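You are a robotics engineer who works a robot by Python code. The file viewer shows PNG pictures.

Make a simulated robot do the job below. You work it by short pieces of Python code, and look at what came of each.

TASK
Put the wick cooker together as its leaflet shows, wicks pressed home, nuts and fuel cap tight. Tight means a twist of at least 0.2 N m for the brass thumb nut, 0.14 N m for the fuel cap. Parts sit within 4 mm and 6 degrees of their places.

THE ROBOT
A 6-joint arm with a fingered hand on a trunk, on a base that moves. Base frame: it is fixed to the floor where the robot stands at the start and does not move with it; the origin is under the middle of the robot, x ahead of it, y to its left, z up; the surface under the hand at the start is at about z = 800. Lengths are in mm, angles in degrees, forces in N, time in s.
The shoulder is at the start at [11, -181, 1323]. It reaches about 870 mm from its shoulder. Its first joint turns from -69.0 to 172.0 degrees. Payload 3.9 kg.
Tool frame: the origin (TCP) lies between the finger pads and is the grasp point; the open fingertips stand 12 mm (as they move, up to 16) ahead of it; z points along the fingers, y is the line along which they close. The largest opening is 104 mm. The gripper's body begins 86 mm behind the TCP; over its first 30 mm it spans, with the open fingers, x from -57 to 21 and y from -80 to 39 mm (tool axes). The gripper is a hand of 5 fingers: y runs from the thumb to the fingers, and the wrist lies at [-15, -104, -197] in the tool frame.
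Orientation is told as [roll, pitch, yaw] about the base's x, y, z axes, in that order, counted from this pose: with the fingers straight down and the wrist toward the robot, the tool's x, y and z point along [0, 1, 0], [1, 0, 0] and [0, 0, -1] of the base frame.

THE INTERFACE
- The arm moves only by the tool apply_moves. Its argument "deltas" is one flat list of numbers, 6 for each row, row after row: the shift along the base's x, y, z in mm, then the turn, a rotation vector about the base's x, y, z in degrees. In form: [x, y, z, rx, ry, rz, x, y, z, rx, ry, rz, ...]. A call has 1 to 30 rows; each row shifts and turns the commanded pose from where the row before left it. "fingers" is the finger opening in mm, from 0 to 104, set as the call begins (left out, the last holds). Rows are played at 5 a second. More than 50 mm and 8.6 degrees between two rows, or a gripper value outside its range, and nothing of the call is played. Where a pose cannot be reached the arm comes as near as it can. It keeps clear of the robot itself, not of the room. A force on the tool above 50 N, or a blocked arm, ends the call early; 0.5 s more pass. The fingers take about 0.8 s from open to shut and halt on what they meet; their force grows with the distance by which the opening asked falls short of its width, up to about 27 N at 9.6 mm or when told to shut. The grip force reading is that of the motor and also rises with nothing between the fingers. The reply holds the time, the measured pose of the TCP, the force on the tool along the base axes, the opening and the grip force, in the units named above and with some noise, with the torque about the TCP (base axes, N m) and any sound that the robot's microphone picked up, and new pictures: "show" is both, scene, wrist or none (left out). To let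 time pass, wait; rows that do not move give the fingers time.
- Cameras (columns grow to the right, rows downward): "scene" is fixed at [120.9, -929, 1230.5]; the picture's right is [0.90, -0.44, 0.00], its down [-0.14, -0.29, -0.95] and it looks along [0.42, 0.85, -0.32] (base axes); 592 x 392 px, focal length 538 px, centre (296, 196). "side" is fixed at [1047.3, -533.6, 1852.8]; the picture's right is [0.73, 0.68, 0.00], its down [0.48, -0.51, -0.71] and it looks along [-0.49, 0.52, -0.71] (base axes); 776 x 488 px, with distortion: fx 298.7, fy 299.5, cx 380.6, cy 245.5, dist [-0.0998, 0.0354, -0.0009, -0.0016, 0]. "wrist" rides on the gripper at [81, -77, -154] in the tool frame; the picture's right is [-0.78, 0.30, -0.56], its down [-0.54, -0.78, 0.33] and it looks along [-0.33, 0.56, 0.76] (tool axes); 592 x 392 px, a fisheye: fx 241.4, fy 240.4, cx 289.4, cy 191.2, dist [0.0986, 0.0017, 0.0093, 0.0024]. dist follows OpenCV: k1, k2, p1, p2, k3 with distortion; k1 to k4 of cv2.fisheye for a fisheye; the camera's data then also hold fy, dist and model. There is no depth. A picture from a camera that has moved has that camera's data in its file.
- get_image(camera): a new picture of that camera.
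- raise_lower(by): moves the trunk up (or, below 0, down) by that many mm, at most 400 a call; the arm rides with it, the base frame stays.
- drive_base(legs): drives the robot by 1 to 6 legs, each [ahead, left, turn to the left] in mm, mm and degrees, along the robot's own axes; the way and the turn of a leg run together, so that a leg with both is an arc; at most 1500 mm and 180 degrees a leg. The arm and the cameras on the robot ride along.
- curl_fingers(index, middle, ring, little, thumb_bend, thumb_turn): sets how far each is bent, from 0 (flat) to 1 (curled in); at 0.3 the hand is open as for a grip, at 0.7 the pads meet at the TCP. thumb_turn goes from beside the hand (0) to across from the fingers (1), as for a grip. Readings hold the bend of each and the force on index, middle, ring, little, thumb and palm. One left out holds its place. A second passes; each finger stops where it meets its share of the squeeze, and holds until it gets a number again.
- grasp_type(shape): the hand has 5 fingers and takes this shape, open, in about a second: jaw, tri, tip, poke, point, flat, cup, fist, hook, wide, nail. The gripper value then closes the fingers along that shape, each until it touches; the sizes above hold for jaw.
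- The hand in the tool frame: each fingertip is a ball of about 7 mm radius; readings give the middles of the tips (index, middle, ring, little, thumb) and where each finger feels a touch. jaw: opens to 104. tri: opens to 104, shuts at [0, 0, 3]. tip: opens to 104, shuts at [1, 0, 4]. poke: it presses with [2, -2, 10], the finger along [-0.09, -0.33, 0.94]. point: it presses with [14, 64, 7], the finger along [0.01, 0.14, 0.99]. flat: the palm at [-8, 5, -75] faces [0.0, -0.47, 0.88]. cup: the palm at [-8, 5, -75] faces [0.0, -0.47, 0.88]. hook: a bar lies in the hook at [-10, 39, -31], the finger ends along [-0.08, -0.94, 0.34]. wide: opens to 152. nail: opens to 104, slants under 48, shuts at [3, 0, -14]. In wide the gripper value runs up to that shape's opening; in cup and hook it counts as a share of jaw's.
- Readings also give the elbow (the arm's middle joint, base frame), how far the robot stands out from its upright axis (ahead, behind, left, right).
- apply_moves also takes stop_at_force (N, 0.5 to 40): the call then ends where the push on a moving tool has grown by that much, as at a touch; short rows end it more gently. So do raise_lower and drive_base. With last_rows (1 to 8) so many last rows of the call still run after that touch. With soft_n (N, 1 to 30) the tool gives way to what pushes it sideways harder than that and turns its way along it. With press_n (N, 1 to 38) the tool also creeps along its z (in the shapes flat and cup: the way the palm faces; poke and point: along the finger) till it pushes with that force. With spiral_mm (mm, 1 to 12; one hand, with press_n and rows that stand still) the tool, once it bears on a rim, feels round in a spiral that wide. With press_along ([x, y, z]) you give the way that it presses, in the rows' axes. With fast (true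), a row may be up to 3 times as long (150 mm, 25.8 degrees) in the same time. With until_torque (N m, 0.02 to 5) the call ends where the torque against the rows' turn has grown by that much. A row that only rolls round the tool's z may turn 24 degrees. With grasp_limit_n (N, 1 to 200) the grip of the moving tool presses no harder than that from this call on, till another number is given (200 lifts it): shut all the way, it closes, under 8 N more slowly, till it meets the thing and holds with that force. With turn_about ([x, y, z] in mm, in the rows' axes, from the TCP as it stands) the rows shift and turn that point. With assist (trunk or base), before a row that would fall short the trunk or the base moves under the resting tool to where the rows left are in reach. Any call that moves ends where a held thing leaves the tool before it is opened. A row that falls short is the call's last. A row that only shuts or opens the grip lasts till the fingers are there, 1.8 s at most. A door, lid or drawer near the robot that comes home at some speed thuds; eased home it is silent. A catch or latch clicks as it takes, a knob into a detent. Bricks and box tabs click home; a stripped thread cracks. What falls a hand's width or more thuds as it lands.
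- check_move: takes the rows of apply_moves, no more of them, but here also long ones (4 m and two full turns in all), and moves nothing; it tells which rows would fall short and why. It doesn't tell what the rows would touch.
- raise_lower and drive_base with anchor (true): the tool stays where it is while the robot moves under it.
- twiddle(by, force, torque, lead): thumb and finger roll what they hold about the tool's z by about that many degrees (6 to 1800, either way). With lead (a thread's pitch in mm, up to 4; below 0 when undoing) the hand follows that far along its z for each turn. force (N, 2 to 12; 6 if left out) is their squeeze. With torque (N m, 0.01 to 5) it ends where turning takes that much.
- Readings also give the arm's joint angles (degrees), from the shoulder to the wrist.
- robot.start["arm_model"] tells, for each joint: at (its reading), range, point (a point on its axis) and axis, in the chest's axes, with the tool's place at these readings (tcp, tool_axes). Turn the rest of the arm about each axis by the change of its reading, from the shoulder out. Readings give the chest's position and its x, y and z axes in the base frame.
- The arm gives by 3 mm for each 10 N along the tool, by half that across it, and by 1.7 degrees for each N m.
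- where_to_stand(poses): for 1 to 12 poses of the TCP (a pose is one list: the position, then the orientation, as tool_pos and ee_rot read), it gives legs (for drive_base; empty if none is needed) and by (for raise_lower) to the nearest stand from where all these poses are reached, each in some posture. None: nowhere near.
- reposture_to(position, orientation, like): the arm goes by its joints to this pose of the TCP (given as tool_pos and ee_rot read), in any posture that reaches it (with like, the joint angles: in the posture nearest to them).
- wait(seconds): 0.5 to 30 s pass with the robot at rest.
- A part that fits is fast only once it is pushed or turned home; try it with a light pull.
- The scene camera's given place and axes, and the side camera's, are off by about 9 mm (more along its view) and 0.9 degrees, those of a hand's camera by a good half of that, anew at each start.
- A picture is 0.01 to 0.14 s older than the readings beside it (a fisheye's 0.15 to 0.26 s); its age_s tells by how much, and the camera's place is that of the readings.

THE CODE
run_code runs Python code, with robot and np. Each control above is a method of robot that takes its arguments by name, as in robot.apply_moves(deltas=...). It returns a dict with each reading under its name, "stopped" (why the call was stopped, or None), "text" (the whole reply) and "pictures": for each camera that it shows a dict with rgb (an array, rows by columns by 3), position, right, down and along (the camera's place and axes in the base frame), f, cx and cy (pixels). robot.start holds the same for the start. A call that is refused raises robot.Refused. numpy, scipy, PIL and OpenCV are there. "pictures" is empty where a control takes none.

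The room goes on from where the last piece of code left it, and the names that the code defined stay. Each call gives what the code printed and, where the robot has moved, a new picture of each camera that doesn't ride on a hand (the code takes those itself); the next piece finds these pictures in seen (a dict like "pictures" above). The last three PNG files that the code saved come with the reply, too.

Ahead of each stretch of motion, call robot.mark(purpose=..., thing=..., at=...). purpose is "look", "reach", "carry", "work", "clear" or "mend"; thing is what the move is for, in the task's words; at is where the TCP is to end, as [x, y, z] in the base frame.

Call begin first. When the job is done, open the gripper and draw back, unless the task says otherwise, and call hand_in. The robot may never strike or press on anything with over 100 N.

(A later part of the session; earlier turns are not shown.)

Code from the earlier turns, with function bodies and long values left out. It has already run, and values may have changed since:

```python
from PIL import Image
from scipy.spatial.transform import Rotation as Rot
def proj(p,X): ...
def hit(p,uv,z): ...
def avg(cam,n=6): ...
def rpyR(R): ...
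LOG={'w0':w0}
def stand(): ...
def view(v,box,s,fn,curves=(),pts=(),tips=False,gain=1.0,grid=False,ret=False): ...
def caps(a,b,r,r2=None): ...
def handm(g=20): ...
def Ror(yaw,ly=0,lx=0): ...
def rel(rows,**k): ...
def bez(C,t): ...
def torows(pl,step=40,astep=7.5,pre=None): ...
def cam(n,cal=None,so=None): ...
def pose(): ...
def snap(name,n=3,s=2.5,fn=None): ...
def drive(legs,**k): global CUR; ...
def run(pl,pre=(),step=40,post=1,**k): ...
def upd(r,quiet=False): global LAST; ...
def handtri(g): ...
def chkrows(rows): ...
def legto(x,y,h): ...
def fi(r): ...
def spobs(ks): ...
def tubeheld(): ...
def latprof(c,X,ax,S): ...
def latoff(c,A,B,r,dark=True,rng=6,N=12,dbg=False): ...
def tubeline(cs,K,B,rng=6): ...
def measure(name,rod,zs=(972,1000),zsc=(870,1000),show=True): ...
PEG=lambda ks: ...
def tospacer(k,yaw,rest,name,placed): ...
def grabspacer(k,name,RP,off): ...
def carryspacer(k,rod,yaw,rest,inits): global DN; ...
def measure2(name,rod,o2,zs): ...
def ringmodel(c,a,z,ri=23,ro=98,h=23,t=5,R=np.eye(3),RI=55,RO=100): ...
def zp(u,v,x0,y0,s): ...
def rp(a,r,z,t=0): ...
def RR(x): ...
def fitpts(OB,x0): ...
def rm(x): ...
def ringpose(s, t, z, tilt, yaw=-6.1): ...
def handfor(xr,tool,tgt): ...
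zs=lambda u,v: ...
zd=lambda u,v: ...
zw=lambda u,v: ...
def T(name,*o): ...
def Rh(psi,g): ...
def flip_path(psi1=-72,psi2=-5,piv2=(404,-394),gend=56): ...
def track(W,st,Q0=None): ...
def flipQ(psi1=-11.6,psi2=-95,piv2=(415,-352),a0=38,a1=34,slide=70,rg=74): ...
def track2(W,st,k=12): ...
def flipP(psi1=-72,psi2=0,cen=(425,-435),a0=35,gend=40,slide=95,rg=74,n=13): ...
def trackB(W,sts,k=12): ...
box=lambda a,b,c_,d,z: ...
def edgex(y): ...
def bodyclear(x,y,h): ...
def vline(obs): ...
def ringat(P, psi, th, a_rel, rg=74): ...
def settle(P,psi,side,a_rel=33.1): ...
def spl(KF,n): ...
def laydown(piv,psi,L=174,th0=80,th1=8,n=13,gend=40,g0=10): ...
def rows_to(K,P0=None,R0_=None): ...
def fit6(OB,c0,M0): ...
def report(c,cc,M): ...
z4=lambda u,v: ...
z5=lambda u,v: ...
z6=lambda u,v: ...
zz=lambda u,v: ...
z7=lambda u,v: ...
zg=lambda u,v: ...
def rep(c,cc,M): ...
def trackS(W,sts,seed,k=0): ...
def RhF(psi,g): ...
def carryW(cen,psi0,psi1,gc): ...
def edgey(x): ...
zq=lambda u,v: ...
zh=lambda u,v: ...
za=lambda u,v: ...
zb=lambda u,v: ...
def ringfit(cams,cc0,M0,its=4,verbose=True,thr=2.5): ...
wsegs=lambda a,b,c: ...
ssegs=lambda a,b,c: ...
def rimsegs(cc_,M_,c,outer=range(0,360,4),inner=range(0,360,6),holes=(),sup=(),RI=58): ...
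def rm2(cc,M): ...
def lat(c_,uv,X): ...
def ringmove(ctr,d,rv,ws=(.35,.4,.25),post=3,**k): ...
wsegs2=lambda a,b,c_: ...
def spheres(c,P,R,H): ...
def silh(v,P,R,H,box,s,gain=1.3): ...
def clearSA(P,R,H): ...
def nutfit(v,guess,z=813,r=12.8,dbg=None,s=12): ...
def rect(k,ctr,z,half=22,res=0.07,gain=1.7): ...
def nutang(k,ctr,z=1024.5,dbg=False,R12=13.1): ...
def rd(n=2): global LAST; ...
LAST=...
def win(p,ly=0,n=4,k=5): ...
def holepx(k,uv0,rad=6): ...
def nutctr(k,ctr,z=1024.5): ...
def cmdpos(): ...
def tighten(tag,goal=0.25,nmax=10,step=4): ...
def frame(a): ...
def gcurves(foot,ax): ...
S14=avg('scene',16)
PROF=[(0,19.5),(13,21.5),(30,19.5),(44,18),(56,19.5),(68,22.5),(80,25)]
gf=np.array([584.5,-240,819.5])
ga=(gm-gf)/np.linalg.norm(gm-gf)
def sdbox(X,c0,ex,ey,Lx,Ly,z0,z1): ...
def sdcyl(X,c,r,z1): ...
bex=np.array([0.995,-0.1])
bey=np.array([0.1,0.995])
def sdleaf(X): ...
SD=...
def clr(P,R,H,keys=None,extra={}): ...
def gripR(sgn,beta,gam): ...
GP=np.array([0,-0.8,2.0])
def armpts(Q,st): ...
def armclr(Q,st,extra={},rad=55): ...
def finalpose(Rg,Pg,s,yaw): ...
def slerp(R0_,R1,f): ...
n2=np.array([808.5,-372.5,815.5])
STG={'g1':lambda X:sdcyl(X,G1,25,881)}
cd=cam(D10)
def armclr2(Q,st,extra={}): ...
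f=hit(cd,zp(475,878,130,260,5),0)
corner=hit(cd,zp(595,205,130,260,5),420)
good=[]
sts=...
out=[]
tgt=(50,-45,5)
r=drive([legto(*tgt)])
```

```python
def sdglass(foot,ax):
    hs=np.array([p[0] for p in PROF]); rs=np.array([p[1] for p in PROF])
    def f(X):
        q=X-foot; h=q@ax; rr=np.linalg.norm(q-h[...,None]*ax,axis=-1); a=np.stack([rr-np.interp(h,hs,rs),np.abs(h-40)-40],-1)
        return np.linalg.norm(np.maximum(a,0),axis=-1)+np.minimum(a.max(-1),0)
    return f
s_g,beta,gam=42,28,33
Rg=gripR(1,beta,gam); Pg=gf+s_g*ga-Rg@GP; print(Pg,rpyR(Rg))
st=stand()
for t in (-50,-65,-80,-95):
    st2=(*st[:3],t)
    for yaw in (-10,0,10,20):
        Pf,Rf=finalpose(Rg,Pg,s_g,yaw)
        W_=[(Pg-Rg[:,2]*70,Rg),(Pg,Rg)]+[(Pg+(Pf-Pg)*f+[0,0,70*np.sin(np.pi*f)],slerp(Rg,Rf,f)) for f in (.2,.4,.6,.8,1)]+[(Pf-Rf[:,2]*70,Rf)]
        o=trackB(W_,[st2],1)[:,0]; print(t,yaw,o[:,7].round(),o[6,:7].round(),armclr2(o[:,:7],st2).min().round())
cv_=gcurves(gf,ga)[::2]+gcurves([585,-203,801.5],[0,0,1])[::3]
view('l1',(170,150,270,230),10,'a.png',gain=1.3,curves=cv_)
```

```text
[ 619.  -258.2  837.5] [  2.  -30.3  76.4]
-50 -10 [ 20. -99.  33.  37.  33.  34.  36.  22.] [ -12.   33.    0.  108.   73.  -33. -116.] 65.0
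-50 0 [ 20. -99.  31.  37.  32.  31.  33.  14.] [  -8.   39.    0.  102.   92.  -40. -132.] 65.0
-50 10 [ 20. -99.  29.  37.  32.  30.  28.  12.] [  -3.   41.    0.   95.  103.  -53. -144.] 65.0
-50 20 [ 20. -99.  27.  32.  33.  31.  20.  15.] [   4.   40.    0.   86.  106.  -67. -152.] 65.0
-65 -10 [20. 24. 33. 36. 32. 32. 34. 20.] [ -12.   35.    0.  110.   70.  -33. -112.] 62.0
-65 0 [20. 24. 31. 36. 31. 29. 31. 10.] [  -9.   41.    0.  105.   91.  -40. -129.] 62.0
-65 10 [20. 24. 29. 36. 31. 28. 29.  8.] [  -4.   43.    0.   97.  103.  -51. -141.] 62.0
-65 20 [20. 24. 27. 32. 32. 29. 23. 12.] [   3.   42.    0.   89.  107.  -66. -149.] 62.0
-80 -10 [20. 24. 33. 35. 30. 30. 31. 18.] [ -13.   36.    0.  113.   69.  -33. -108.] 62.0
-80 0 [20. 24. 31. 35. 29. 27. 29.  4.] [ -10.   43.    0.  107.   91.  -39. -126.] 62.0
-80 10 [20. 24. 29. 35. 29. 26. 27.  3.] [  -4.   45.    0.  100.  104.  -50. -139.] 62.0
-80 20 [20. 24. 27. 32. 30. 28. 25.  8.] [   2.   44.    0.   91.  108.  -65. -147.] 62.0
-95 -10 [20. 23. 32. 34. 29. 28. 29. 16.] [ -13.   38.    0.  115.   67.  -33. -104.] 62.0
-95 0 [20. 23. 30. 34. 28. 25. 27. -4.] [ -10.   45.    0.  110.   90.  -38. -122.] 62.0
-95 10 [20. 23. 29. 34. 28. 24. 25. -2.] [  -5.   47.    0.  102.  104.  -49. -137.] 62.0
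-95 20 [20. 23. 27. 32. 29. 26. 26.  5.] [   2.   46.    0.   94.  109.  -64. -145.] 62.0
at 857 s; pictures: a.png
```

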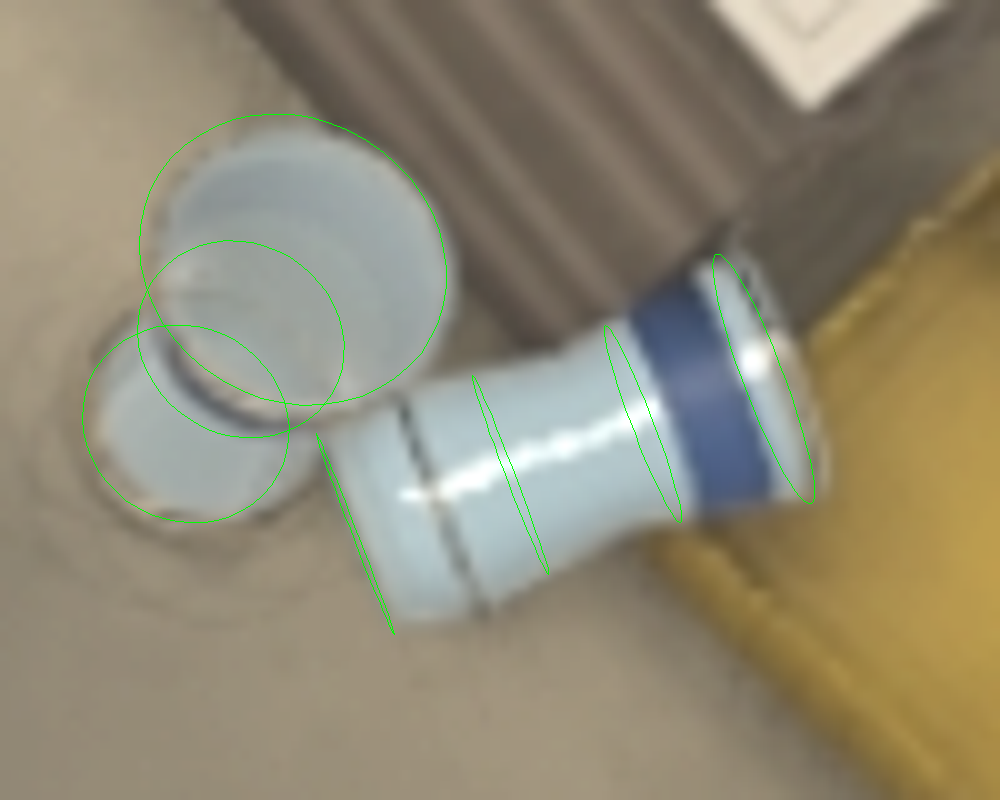

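```python
r=upd(robot.raise_lower(by=-100)); 
r=upd(robot.grasp_type(shape='tri')); fi(r)
P,R=pose(); st=stand(); print(st)
TG={'tg':sdglass(gf,ga)}
def bezpath(C,R0_,R1,n=120,rt=(0.25,0.85)):
    t=np.linspace(0,1,n); Ps=bez(np.array(C,float),t); f=bez(np.array([[0],[rt[0]],[rt[1]+.15],[1.],[1.]]),t)[:,0]
    rv=Rot.from_matrix(R1@R0_.T).as_rotvec(); return dict(Ps=Ps,Rs=Rot.from_rotvec(np.clip(f,0,1)[:,None]*rv).as_matrix()@R0_)
def report(pl,H,st,extra={},k=12):
    Ps,Rs=pl['Ps'][::len(pl['Ps'])//k],pl['Rs'][::len(pl['Ps'])//k]; Ps=np.r_[Ps,pl['Ps'][-1:]]; Rs=np.r_[Rs,pl['Rs'][-1:]]
    o=track(list(zip(Ps,Rs)),st,LAST['joint angles']); ac=armclr2(o[:,:7],st,extra)
    for p_,r_,q_,a_ in zip(Ps,Rs,o,ac):
        c=clr(p_,r_,H,extra=extra); print(p_.round(),np.round(rpyR(r_)),q_.round().astype(int),'arm',int(a_),{k_:int(v) for k_,v in c.items() if v<40})
Ppre=Pg-Rg[:,2]*62
pl=bezpath([P,P+[40,-15,0],Ppre-Rg[:,2]*70,Ppre],R,Rg)
report(pl,handtri(70),st,TG); rows=torows(pl,35); print(len(rows),chkrows(rows))
for d_ in (62,45,30,15,0): print(d_,{k:int(v) for k,v in clr(Pg-Rg[:,2]*d_,Rg,handtri(52),extra=TG).items() if v<30})
```

```text
t 858.7 P [499.0, -303.0, 983.1] rpy [-0.2, -0.2, 12.3] F [0.1, -0.3, 0.2] M [0.01, 0.01, -0.01] gap 39.0 gf 0.2 heard None stop 
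t 859.6 P [499.6, -303.2, 982.8] rpy [-0.2, -0.1, 12.3] F [0.4, -0.2, -0.2] M [0.0, -0.01, 0.01] gap 94.8 gf 0.0 heard None stop 
  tips [[8.2, 57.0, 2.9], [-8.9, 53.6, 5.5], [-25.1, -6.4, -54.9], [-36.2, -7.8, -61.9], [-0.1, -58.3, 2.0]] 
  f [0.1, 0.1, 0.0, 0.0, 0.0, 0.0] touch None bend [0.32, 0.33, 0.95, 0.96, 0.34, 0.98] meanF None
(50.8, -42.9, 4.3, -73.79999999999995)
[ 500. -303.  983.] [-0. -0. 12.] [  9  34   0 131  35 -96  16  13] arm 92 {}
[ 510. -307.  982.] [ 2. -3. 19.] [  7  43   0 128  45 -84  14  16] arm 103 {}
[ 522. -310.  980.] [ 3. -7. 27.] [  5  50   0 124  57 -72   7  20] arm 116 {}
[ 534. -312.  977.] [  5. -11.  35.] [  6  54   0 119  70 -64  -6  18] arm 132 {}
[ 546. -314.  972.] [  5. -15.  44.] [  9  53   0 111  82 -64 -22  19] arm 149 {}
[ 558. -315.  966.] [  5. -19.  52.] [ 15  50   0 102  91 -69 -37  22] arm 165 {}
[ 570. -315.  959.] [  5. -23.  60.] [ 21  46   0  92  96 -77 -49  26] arm 180 {}
[ 581. -314.  951.] [  4. -26.  66.] [ 27  42   0  82  98 -84 -59  30] arm 174 {}
[ 591. -311.  941.] [  3. -28.  71.] [ 32  39   0  73  97 -89 -66  26] arm 153 {}
[ 600. -308.  930.] [  3. -29.  74.] [ 36  36   0  65  96 -93 -72  22] arm 134 {}
[ 607. -303.  918.] [  2. -30.  76.] [ 39  33   0  58  93 -95 -77  20] arm 117 {'box': 36, 'leaf': 39}
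[ 611. -296.  904.] [  2. -30.  76.] [ 41  31   0  54  91 -95 -81  20] arm 105 {'box': 24, 'leaf': 28}
[ 614. -289.  891.] [  2. -30.  76.] [ 42  30   0  51  90 -95 -83  20] arm 96 {'box': 19, 'leaf': 21, 'g2': 34, 'tg': 33}
12 every row is in reach
62 {'box': 23, 'leaf': 28, 'tg': 27}
45 {'box': 18, 'leaf': 22, 'g2': 23, 'tg': 17}
30 {'box': 14, 'leaf': 20, 'g2': 15, 'tray': 21, 'tg': 11}
15 {'table': 23, 'box': 12, 'leaf': 18, 'g2': 10, 'tray': 13, 'tg': 8}
0 {'table': 10, 'box': 6, 'leaf': 20, 'g2': 7, 'tray': 10, 'tg': -3}
at 860 s; pictures: scene, side
```

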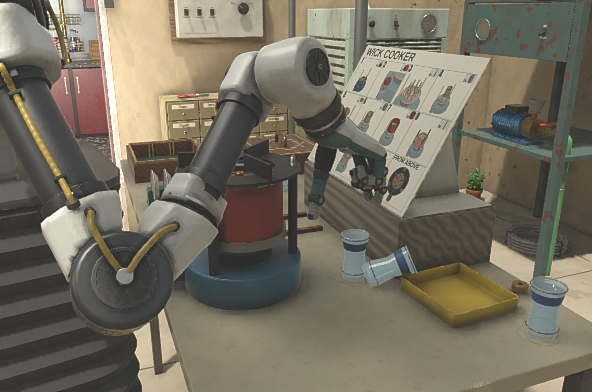

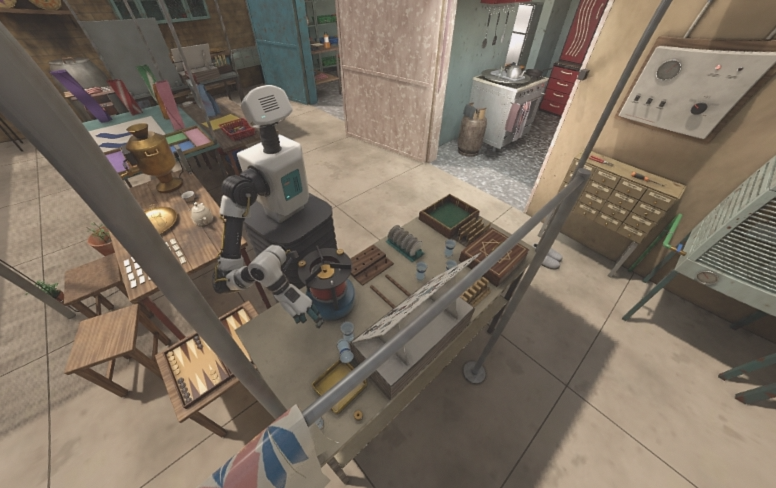

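```python
def htri(g):
    h=g/2+7; k=g/104
    L=[caps([0,-h,3],[0,-h-12*(1-k),-18],7.5,10),caps([0,-h-12*(1-k),-18],[3,-38-15*k,-52],10,11),caps([3,-38-15*k,-52],[7,-42,-100],12,16)]
    for x,x2 in((8.5,9),(-8.5,-10)):
        L+=[caps([x,h,4],[x,h+10*(1-k),-15],7,9),caps([x,h+10*(1-k),-15],[x2,29+24*k,-42],9,10),caps([x2,29+24*k,-42],[x2,28,-90],10,12)]
    L+=[caps([-28,29,-90],[-27,24,-42],10),caps([-27,24,-42],[-26,0,-39],9,8.5),caps([-26,0,-39],[-25,-6.5,-55],8,7)]
    L+=[caps([-46,27,-92],[-43,20,-52],10),caps([-43,20,-52],[-40,-2,-48],9,8),caps([-40,-2,-48],[-37,-8,-62],8,7)]
    for x in(-43,-18,7):
        L+=[caps([x,25,-92],[x,-40,-112],14),caps([x,-40,-112],[x,-68,-122],14),caps([x,20,-100],[x,-50,-150],14)]
    L+=[caps([-15,-72,-155],[-15,-104,-197],44),caps([40,-80,-165],[81,-77,-160],20)]
    return np.concatenate(L)
S15=avg('scene',10); P,R=pose(); Hs=htri(100); Hs=Hs[Hs[:,2]>-70]
a=silh(S15,P,R,Hs,np.array((295,140,400,230)),7); b=np.array(view(S15,(295,140,400,230),7,None,ret=True,gain=1.3))
Image.fromarray(np.hstack([a,b])).save('a.png')
res=[]
for sgn in (1,-1):
  for s in (30,36,42,48,54):
    for beta in (5,12,20,28,36):
      for gam in (15,25,33,42):
        R=gripR(sgn,beta,gam); P=gf+s*ga-R@np.array([0,-.8,3.2]); c=clr(P,R,htri(52),extra=TG); k=min(c,key=c.get); res.append((c[k],sgn,s,beta,gam,k,{a:int(b) for a,b in c.items() if b<20}))
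for sg in (1,-1):
    for beta in (5,12,20,28,36):
        for t in sorted([t for t in res if t[1]==sg and t[3]==beta],key=lambda t:-t[0])[:2]: print(round(t[0]),*t[1:])
```

```text
5 1 48 5 33 g2 {'table': 13, 'box': 11, 'g2': 5, 'tray': 6, 'tg': 6}
4 1 54 5 25 box {'table': 18, 'box': 3, 'g2': 8, 'tray': 3, 'tg': 5}
4 1 54 12 25 box {'table': 18, 'box': 3, 'leaf': 16, 'g2': 13, 'tray': 3, 'tg': 5}
3 1 42 12 42 tg {'table': 7, 'box': 18, 'g2': 5, 'tray': 8, 'tg': 3}
3 1 54 20 25 box {'table': 18, 'box': 3, 'leaf': 12, 'g2': 17, 'tray': 3, 'tg': 5}
1 1 54 20 33 tray {'table': 15, 'box': 5, 'leaf': 17, 'g2': 17, 'tray': 1, 'tg': 5}
2 1 48 28 33 tg {'table': 13, 'box': 7, 'leaf': 17, 'g2': 14, 'tray': 6, 'tg': 2}
2 1 48 28 42 tg {'table': 9, 'box': 12, 'g2': 14, 'tray': 3, 'tg': 2}
3 1 48 36 33 box {'table': 13, 'box': 2, 'leaf': 15, 'g2': 17, 'tray': 5, 'tg': 5}
2 1 48 36 42 tray {'table': 9, 'box': 8, 'g2': 16, 'tray': 1, 'tg': 5}
6 -1 42 5 25 g2 {'table': 10, 'g2': 6, 'tray': 6, 'tg': 6}
6 -1 48 5 15 tg {'table': 18, 'box': 14, 'g2': 11, 'tray': 6, 'tg': 6}
6 -1 42 12 15 tg {'table': 16, 'box': 19, 'leaf': 14, 'g2': 10, 'tray': 9, 'tg': 6}
6 -1 42 12 25 tray {'table': 11, 'g2': 10, 'tray': 6, 'tg': 6}
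6 -1 42 20 25 tray {'table': 12, 'leaf': 18, 'g2': 14, 'tray': 5, 'tg': 6}
6 -1 36 20 33 tg {'table': 6, 'g2': 9, 'tray': 8, 'tg': 5}
6 -1 42 28 25 tray {'table': 12, 'box': 11, 'leaf': 10, 'g2': 17, 'tray': 5, 'tg': 6}
6 -1 36 28 33 tg {'table': 7, 'g2': 12, 'tray': 8, 'tg': 5}
6 -1 36 36 33 tg {'table': 6, 'box': 14, 'leaf': 16, 'g2': 14, 'tray': 6, 'tg': 5}
6 -1 36 36 25 leaf {'table': 9, 'box': 6, 'leaf': 5, 'g2': 15, 'tray': 9, 'tg': 5}
at 864 s; pictures: a.png
```

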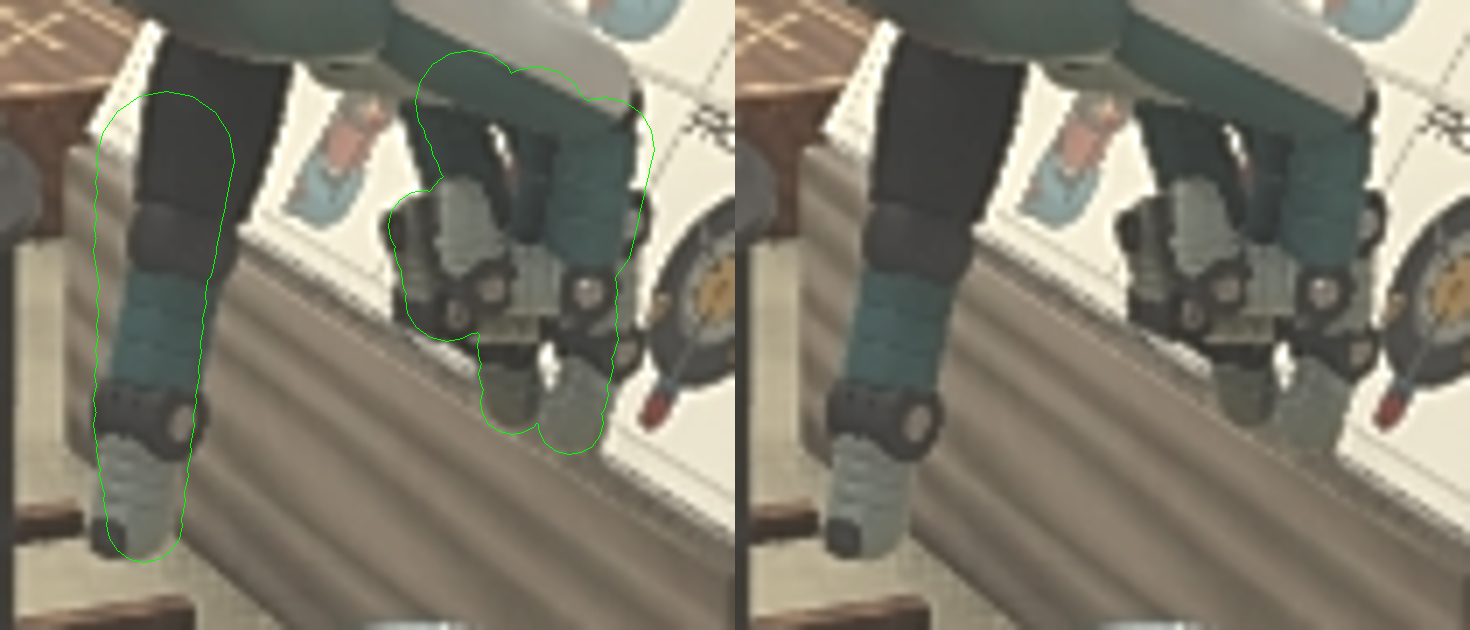

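```python
s_g,beta,gam=47,30,34; GP=np.array([0,-0.8,6.0])
Rg=gripR(1,beta,gam); Pg=gf+s_g*ga-Rg@GP; print(Pg,rpyR(Rg))
for d_ in (45,30,15,0): print(d_,{k:round(v,1) for k,v in clr(Pg-Rg[:,2]*d_,Rg,htri(54),extra=TG).items() if v<30})
for yaw in (-20,-10,0):
    Pf,Rf=finalpose(Rg,Pg,s_g,yaw)
    W_=[(Pg-Rg[:,2]*60,Rg),(Pg,Rg)]+[(Pg+(Pf-Pg)*f+[0,0,70*np.sin(np.pi*f)],slerp(Rg,Rf,f)) for f in (.2,.4,.6,.8,1)]+[(Pf-Rf[:,2]*70,Rf)]
    o=trackB(W_,[st],1)[:,0]; print(yaw,o[:,7].round(),o[6,:7].round(),{k:int(v) for k,v in clr(Pf,Rf,htri(60)).items() if v<60})
Ppre=Pg-Rg[:,2]*55
P,R=pose(); pl=bezpath([P,P+[40,-15,0],Ppre-Rg[:,2]*70,Ppre],R,Rg)
rows=list(torows(pl,35)); print(chkrows(rows+[np.r_[Rg[:,2]*27.5,0,0,0]]*2))
robot.mark(purpose='mend',thing='tipped tea glass',at=[float(v) for v in Pg.round()])
r=run(pl,step=35,post=2,fingers=54,grasp_limit_n=8); fi(r)
snap('l2',fn='a.png',s=2)
u=proj(cam('l2'),gf+40*ga)[0]; bx=(int(u[0]-70),int(u[1]-75),int(u[0]+70),int(u[1]+55)); print(bx)
view('l2',bx,7,'b.png',gain=1.3,curves=gcurves(gf,ga)+gcurves([585,-203,801.5],[0,0,1])[::3],tips=True)
```

```text
[ 623.  -262.5  842.8] [  3.8 -31.2  76.9]
45 {'box': 16.6, 'leaf': 23.1, 'tg': 18.8}
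30 {'box': 12.8, 'leaf': 19.9, 'g2': 22.6, 'tray': 21.4, 'tg': 12.0}
15 {'table': 26.9, 'box': 9.9, 'leaf': 17.6, 'g2': 17.9, 'tray': 11.4, 'tg': 8.1}
0 {'table': 14.1, 'box': 8.1, 'leaf': 17.1, 'g2': 14.4, 'tray': 6.8, 'tg': 3.6}
-20 [  4. -99. -99. -99.  32.  28.  28.  15.] [-14.  28.   0. 116.  47. -34. -91.] {'table': 33, 'g2': 35, 'cooker': 21}
-10 [  4. -99. -99. -99.  30.  29.  31.  17.] [ -13.   38.    0.  113.   69.  -35. -106.] {'table': 33, 'g2': 39, 'cooker': 32}
0 [  4. -99. -99. -99.  29.  26.  28.   1.] [  -9.   44.    0.  108.   90.  -41. -124.] {'table': 33, 'g2': 43, 'cooker': 44}
every row is in reach
t 869.4 P [620.3, -290.5, 888.6] rpy [3.5, -31.1, 77.3] F [0.2, -0.2, 0.0] M [0.01, 0.0, -0.01] gap 54.6 gf 0.0 heard None stop 
  tips [[9.3, 33.4, 3.5], [-8.4, 33.7, 3.9], [-25.1, -6.4, -54.9], [-36.4, -8.2, -61.5], [0.2, -34.9, 2.4]] 
  f [0.1, 0.0, 0.0, 0.1, 0.1, 0.1] touch None bend [0.49, 0.49, 0.95, 0.96, 0.51, 1.0] meanF [0.14, -0.08, -0.21]
(177, 168, 317, 298)
at 869 s; pictures: scene, side, a.png, b.png
```

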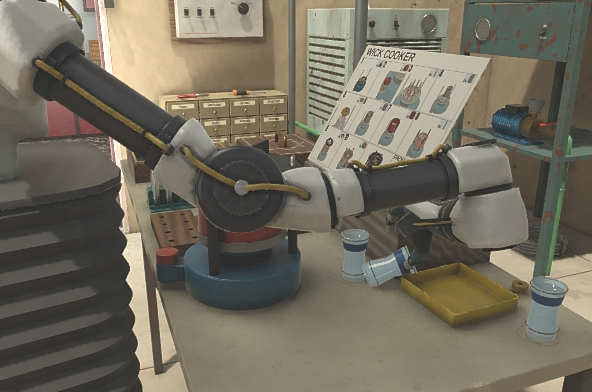

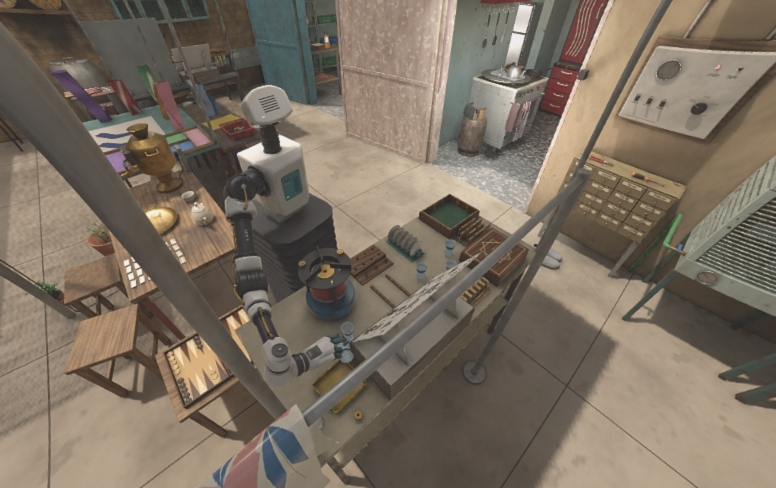

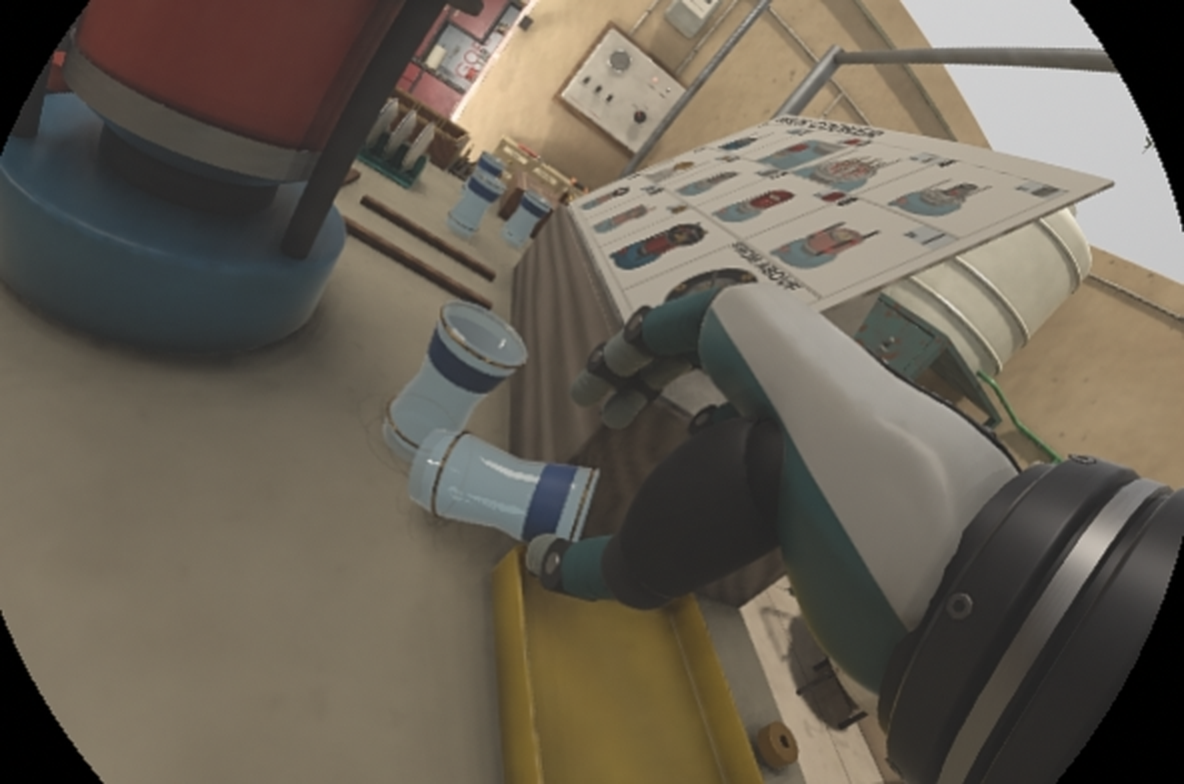

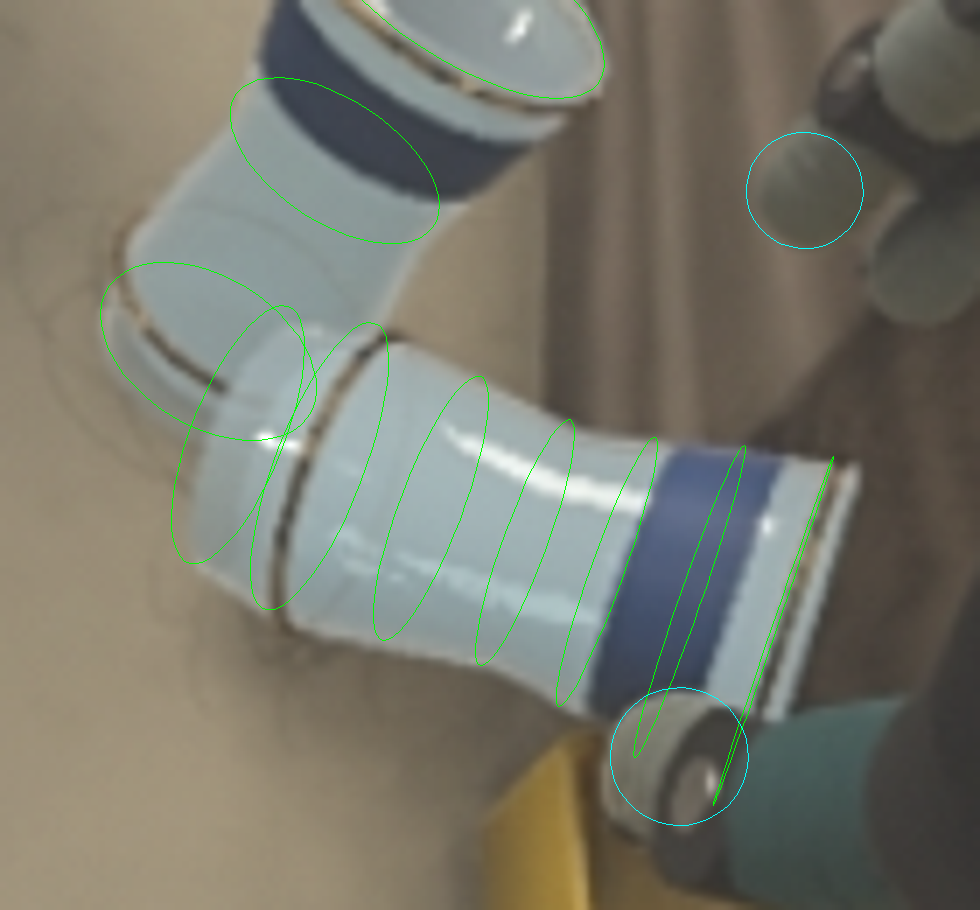

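```python
gf=gf+2.3*ga+[0,-0.5,0]; TG={'tg':sdglass(gf,ga)}
Pg=gf+(s_g-0.5)*ga-Rg@GP; P=0.5*(pose()[0]+cam('l2')['tool'][0]); d=Pg-P; print(d,cmdpos(),P)
print({k:round(v,1) for k,v in clr(Pg,Rg,htri(54),extra=TG).items() if v<30})
r=rel([d*.25,d*.25,d*.2,d*.12,d*.1,d*.08,[0,0,0]],stop_at_force=3.5); fi(r)
snap('l3',fn='a.png',s=2)
view('l3',(200,150,360,300),6,'b.png',gain=1.5,curves=gcurves(gf,ga),tips=True)
S16=avg('scene',8); view(S16,(340,215,450,300),9,'c.png',gain=1.4)
```

```text
[  3.8  26.3 -45. ] [ 620.2 -290.3  889. ] [ 620.6 -290.   888.5]
{'table': 14.8, 'box': 6.8, 'leaf': 16.6, 'g2': 16.3, 'tray': 5.3, 'tg': 3.1}
t 871.3 P [621.4, -278.8, 866.1] rpy [3.6, -31.1, 77.5] F [-3.2, 0.5, -1.5] M [-0.03, -0.08, 0.05] gap 54.6 gf 0.1 heard None stop stopped in row 3: the force on the tool changed by as much as was aske
  tips [[9.3, 33.4, 3.5], [-8.2, 34.0, 4.1], [-25.1, -6.4, -54.9], [-36.4, -8.2, -61.5], [0.2, -34.9, 2.4]] 
  f [0.0, 2.8, 0.0, 0.0, 0.0, 0.1] touch [None, [-15.2, 49.9, -14.4], None, None, None] bend [0.49, 0.49, 0.95, 0.96, 0.51, 1.0] meanF None
at 871 s; pictures: scene, side, a.png, b.png, c.png
```

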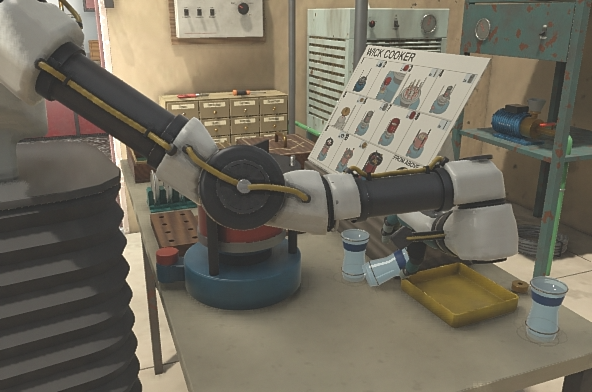

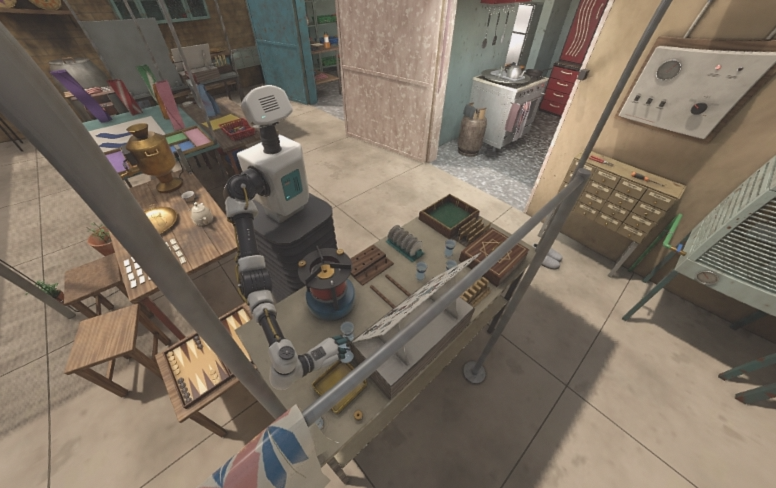

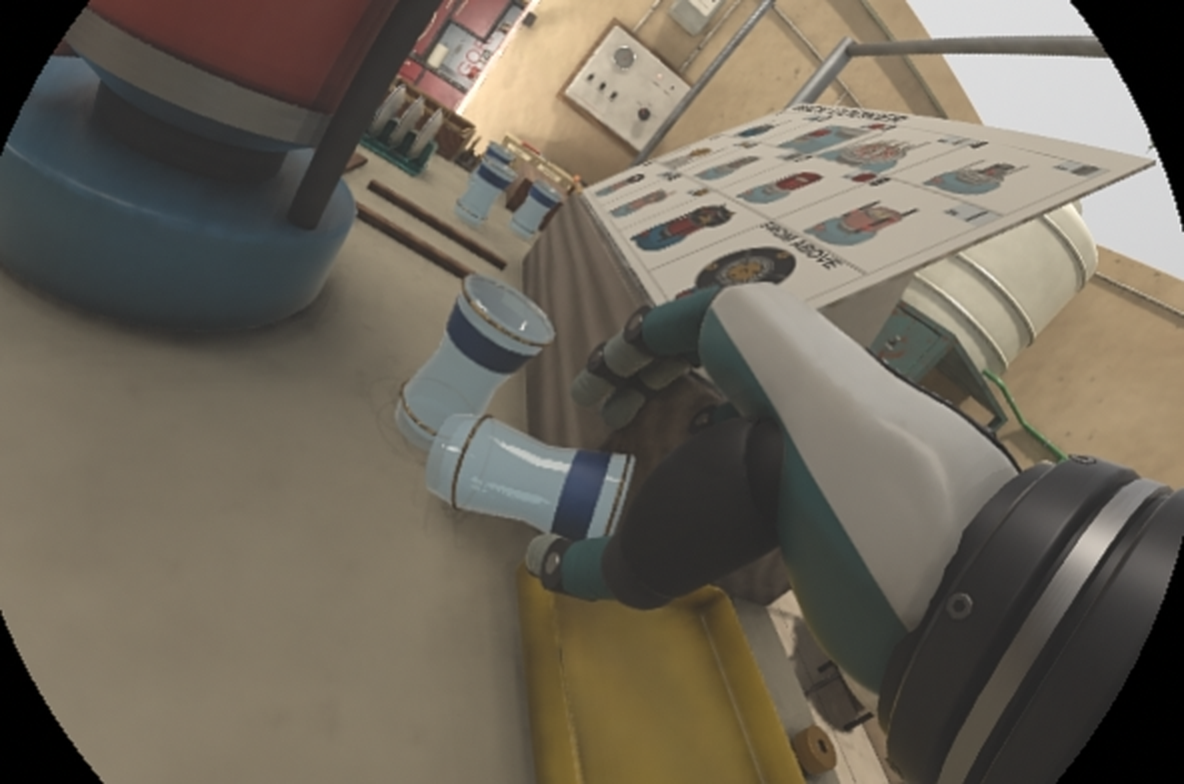

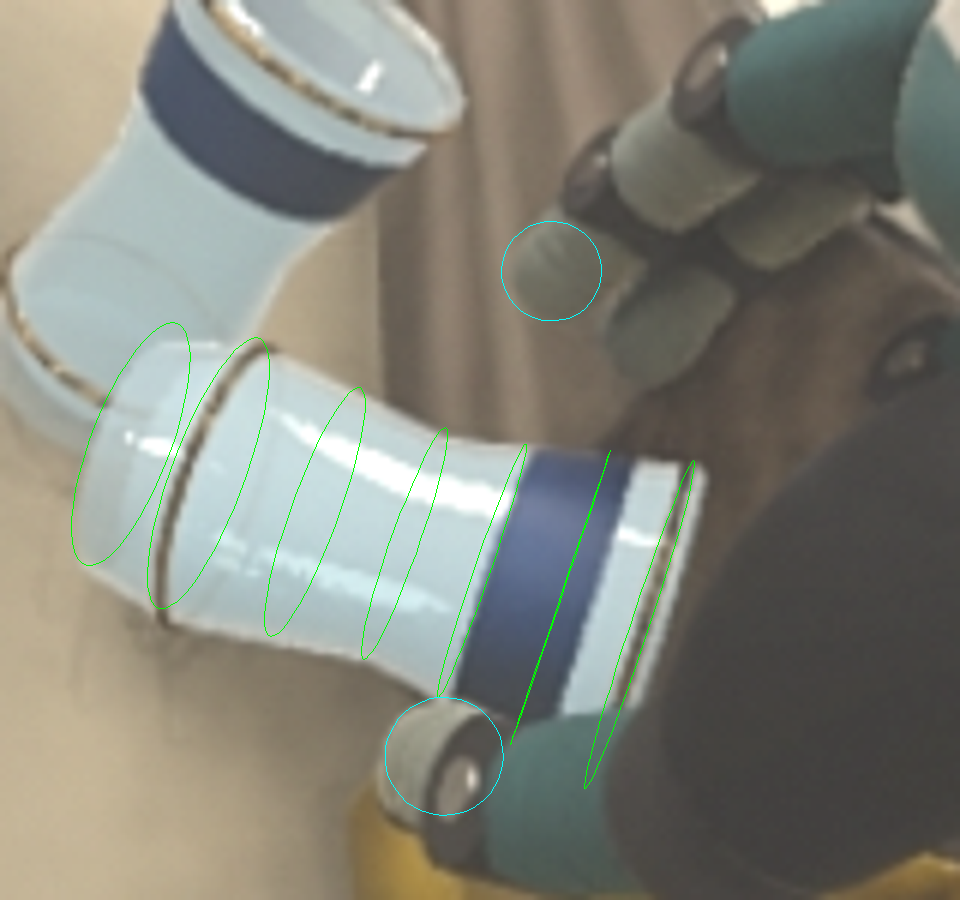

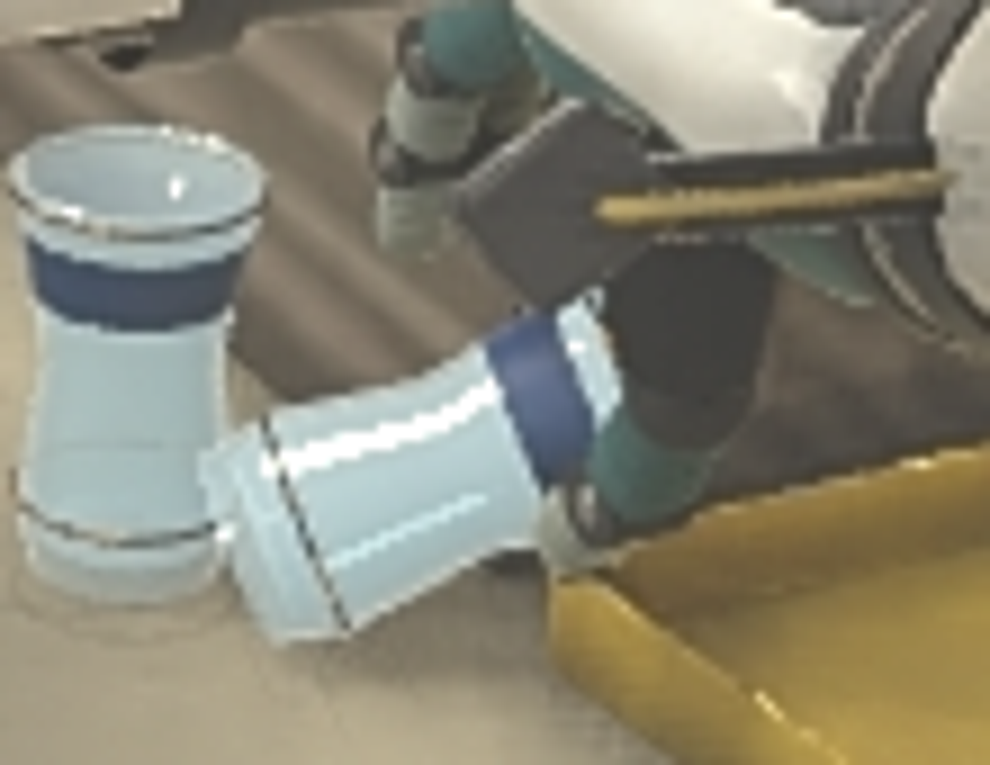

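```python
P,R=pose(); tp=P+R@np.array([-15.2,49.9,-14.4]); print('touch',tp.round(1))
for k,bx in (('j10',(335,35,405,105)),('l1',(215,130,285,200)),('i0',(150,50,220,120))):
    pass
ims=[np.array(view(k,bx,8,None,ret=True,gain=1.6,pts=[tp,[656,-245,915],[656,-245,801],[656,-237,915]])) for k,bx in (('j10',(335,35,405,105)),('l1',(215,130,285,200)),('i0',(150,50,220,120)))]
ims.append(np.array(view(S14,(370,195,440,265),8,None,ret=True,gain=1.3,pts=[tp,[656,-245,915],[656,-245,801],[656,-237,915]])))
Image.fromarray(np.vstack([np.hstack(ims[:2]),np.hstack(ims[2:])])).save('a.png')
```

```text
touch [ 644.8 -247.3  903.4]
at 871 s; pictures: a.png
```

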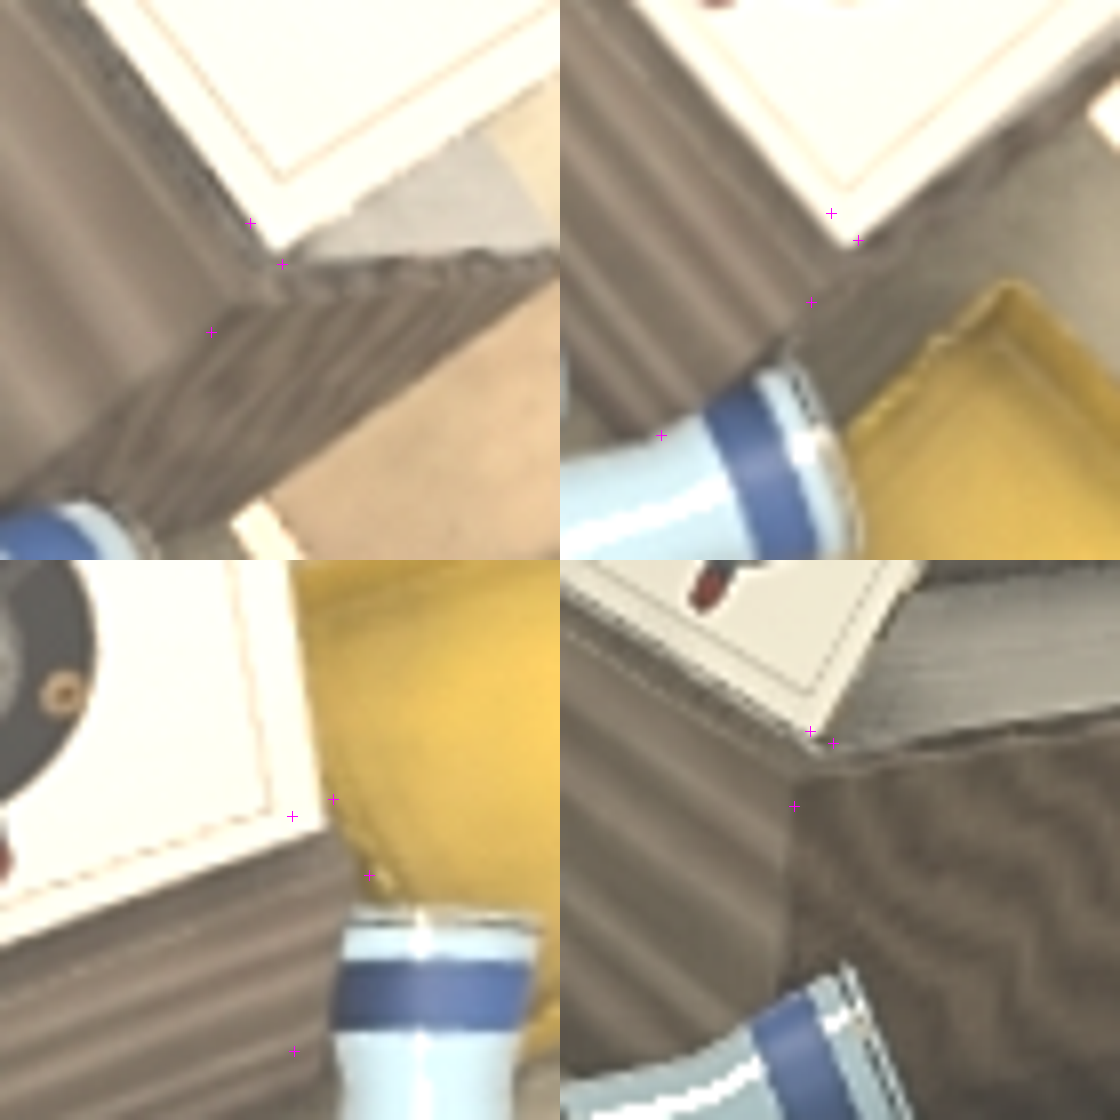

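```python
SD['box']=lambda X:sdbox(X,np.array([644.5,-247.3]),bex,bey,205,428,700,911)
print({k:round(v,1) for k,v in clr(P,R,htri(54),extra=TG).items() if v<30})
view('l3',(230,130,420,330),5,'a.png',gain=1.7,curves=[np.array([[644.5,-247.3,801],[644.5,-247.3,911],[848,-268,911],[848,-268,801],[644.5,-247.3,801]]),np.array([[631,-280,824],[629,-413,824],[753,-417,824],[758,-281,824],[631,-280,824]])])
res=[]
HT=htri(50)
for sgn in (1,-1):
  for s in (28,32,36,40,44,48,52):
    for beta in (14,20,26,32):
      for gam in (25,32,39,46,53,60):
       for gz in (4,7,10):
        R_=gripR(sgn,beta,gam); P_=gf+s*ga-R_@np.array([0,-.8,gz]); c=clr(P_,R_,HT,keys=['table','box','leaf','g2','tray','tg'],extra=TG); k=min(c,key=c.get); res.append((c[k],sgn,s,beta,gam,gz,{a:round(b,1) for a,b in c.items() if b<12}))
for sg in (1,-1):
    for beta in (14,20,26,32):
        for gz in (4,7,10):
            for t in sorted([t for t in res if t[1]==sg and t[3]==beta and t[5]==gz],key=lambda t:-t[0])[:1]: print(round(t[0],1),*t[1:])
```

```text
{'box': 1.6, 'leaf': 21.2, 'g2': 22.8, 'tray': 19.3, 'tg': 10.7}
3.9 1 32 14 46 4 {'table': 3.9, 'g2': 4.2, 'tg': 4.5}
5.6 1 40 14 53 7 {'table': 6.4, 'box': 11.6, 'tray': 5.9, 'tg': 5.6}
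6.2 1 40 14 46 10 {'table': 11.2, 'box': 10.4, 'g2': 10.1, 'tray': 9.0, 'tg': 6.2}
0.7 1 28 20 46 4 {'table': 2.4, 'g2': 1.6, 'tg': 0.7}
2.7 1 28 20 46 7 {'table': 4.6, 'g2': 2.7, 'tg': 3.3}
5.1 1 32 20 53 10 {'table': 5.5, 'g2': 8.4, 'tg': 5.1}
0.2 1 48 26 46 4 {'table': 10.0, 'box': 1.1, 'tray': 0.2, 'tg': 2.0}
0.6 1 48 26 46 7 {'box': 1.4, 'tray': 0.6, 'tg': 4.1}
3.2 1 44 26 46 10 {'box': 5.1, 'tray': 4.3, 'tg': 3.2}
0.3 1 44 32 46 4 {'table': 8.5, 'box': 2.1, 'tray': 2.5, 'tg': 0.3}
1.9 1 44 32 46 7 {'table': 10.7, 'box': 2.4, 'tray': 2.8, 'tg': 1.9}
2.8 1 44 32 46 10 {'box': 2.8, 'tray': 3.2, 'tg': 3.8}
5.3 -1 40 14 25 4 {'box': 10.9, 'tray': 5.8, 'tg': 5.3}
5.6 -1 40 14 25 7 {'box': 11.7, 'tray': 6.9, 'tg': 5.6}
6.2 -1 44 14 25 10 {'box': 9.0, 'tray': 6.2, 'tg': 6.2}
5.3 -1 40 20 25 4 {'box': 9.3, 'tray': 5.6, 'tg': 5.3}
5.6 -1 40 20 25 7 {'box': 9.7, 'tray': 6.3, 'tg': 5.6}
6.2 -1 40 20 25 10 {'box': 10.2, 'tray': 7.5, 'tg': 6.2}
4.9 -1 36 26 25 4 {'box': 5.9, 'tray': 8.8, 'tg': 4.9}
5.2 -1 36 26 25 7 {'box': 6.4, 'tray': 9.1, 'tg': 5.2}
5.8 -1 36 26 25 10 {'box': 6.9, 'tray': 9.5, 'tg': 5.8}
4.5 -1 36 32 32 4 {'table': 9.1, 'box': 4.5, 'tray': 6.2, 'tg': 4.9}
4.9 -1 36 32 32 7 {'table': 11.7, 'box': 4.9, 'tray': 6.3, 'tg': 5.3}
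5.4 -1 32 32 39 10 {'table': 9.7, 'tray': 7.4, 'tg': 5.4}
at 871 s; pictures: a.png
```

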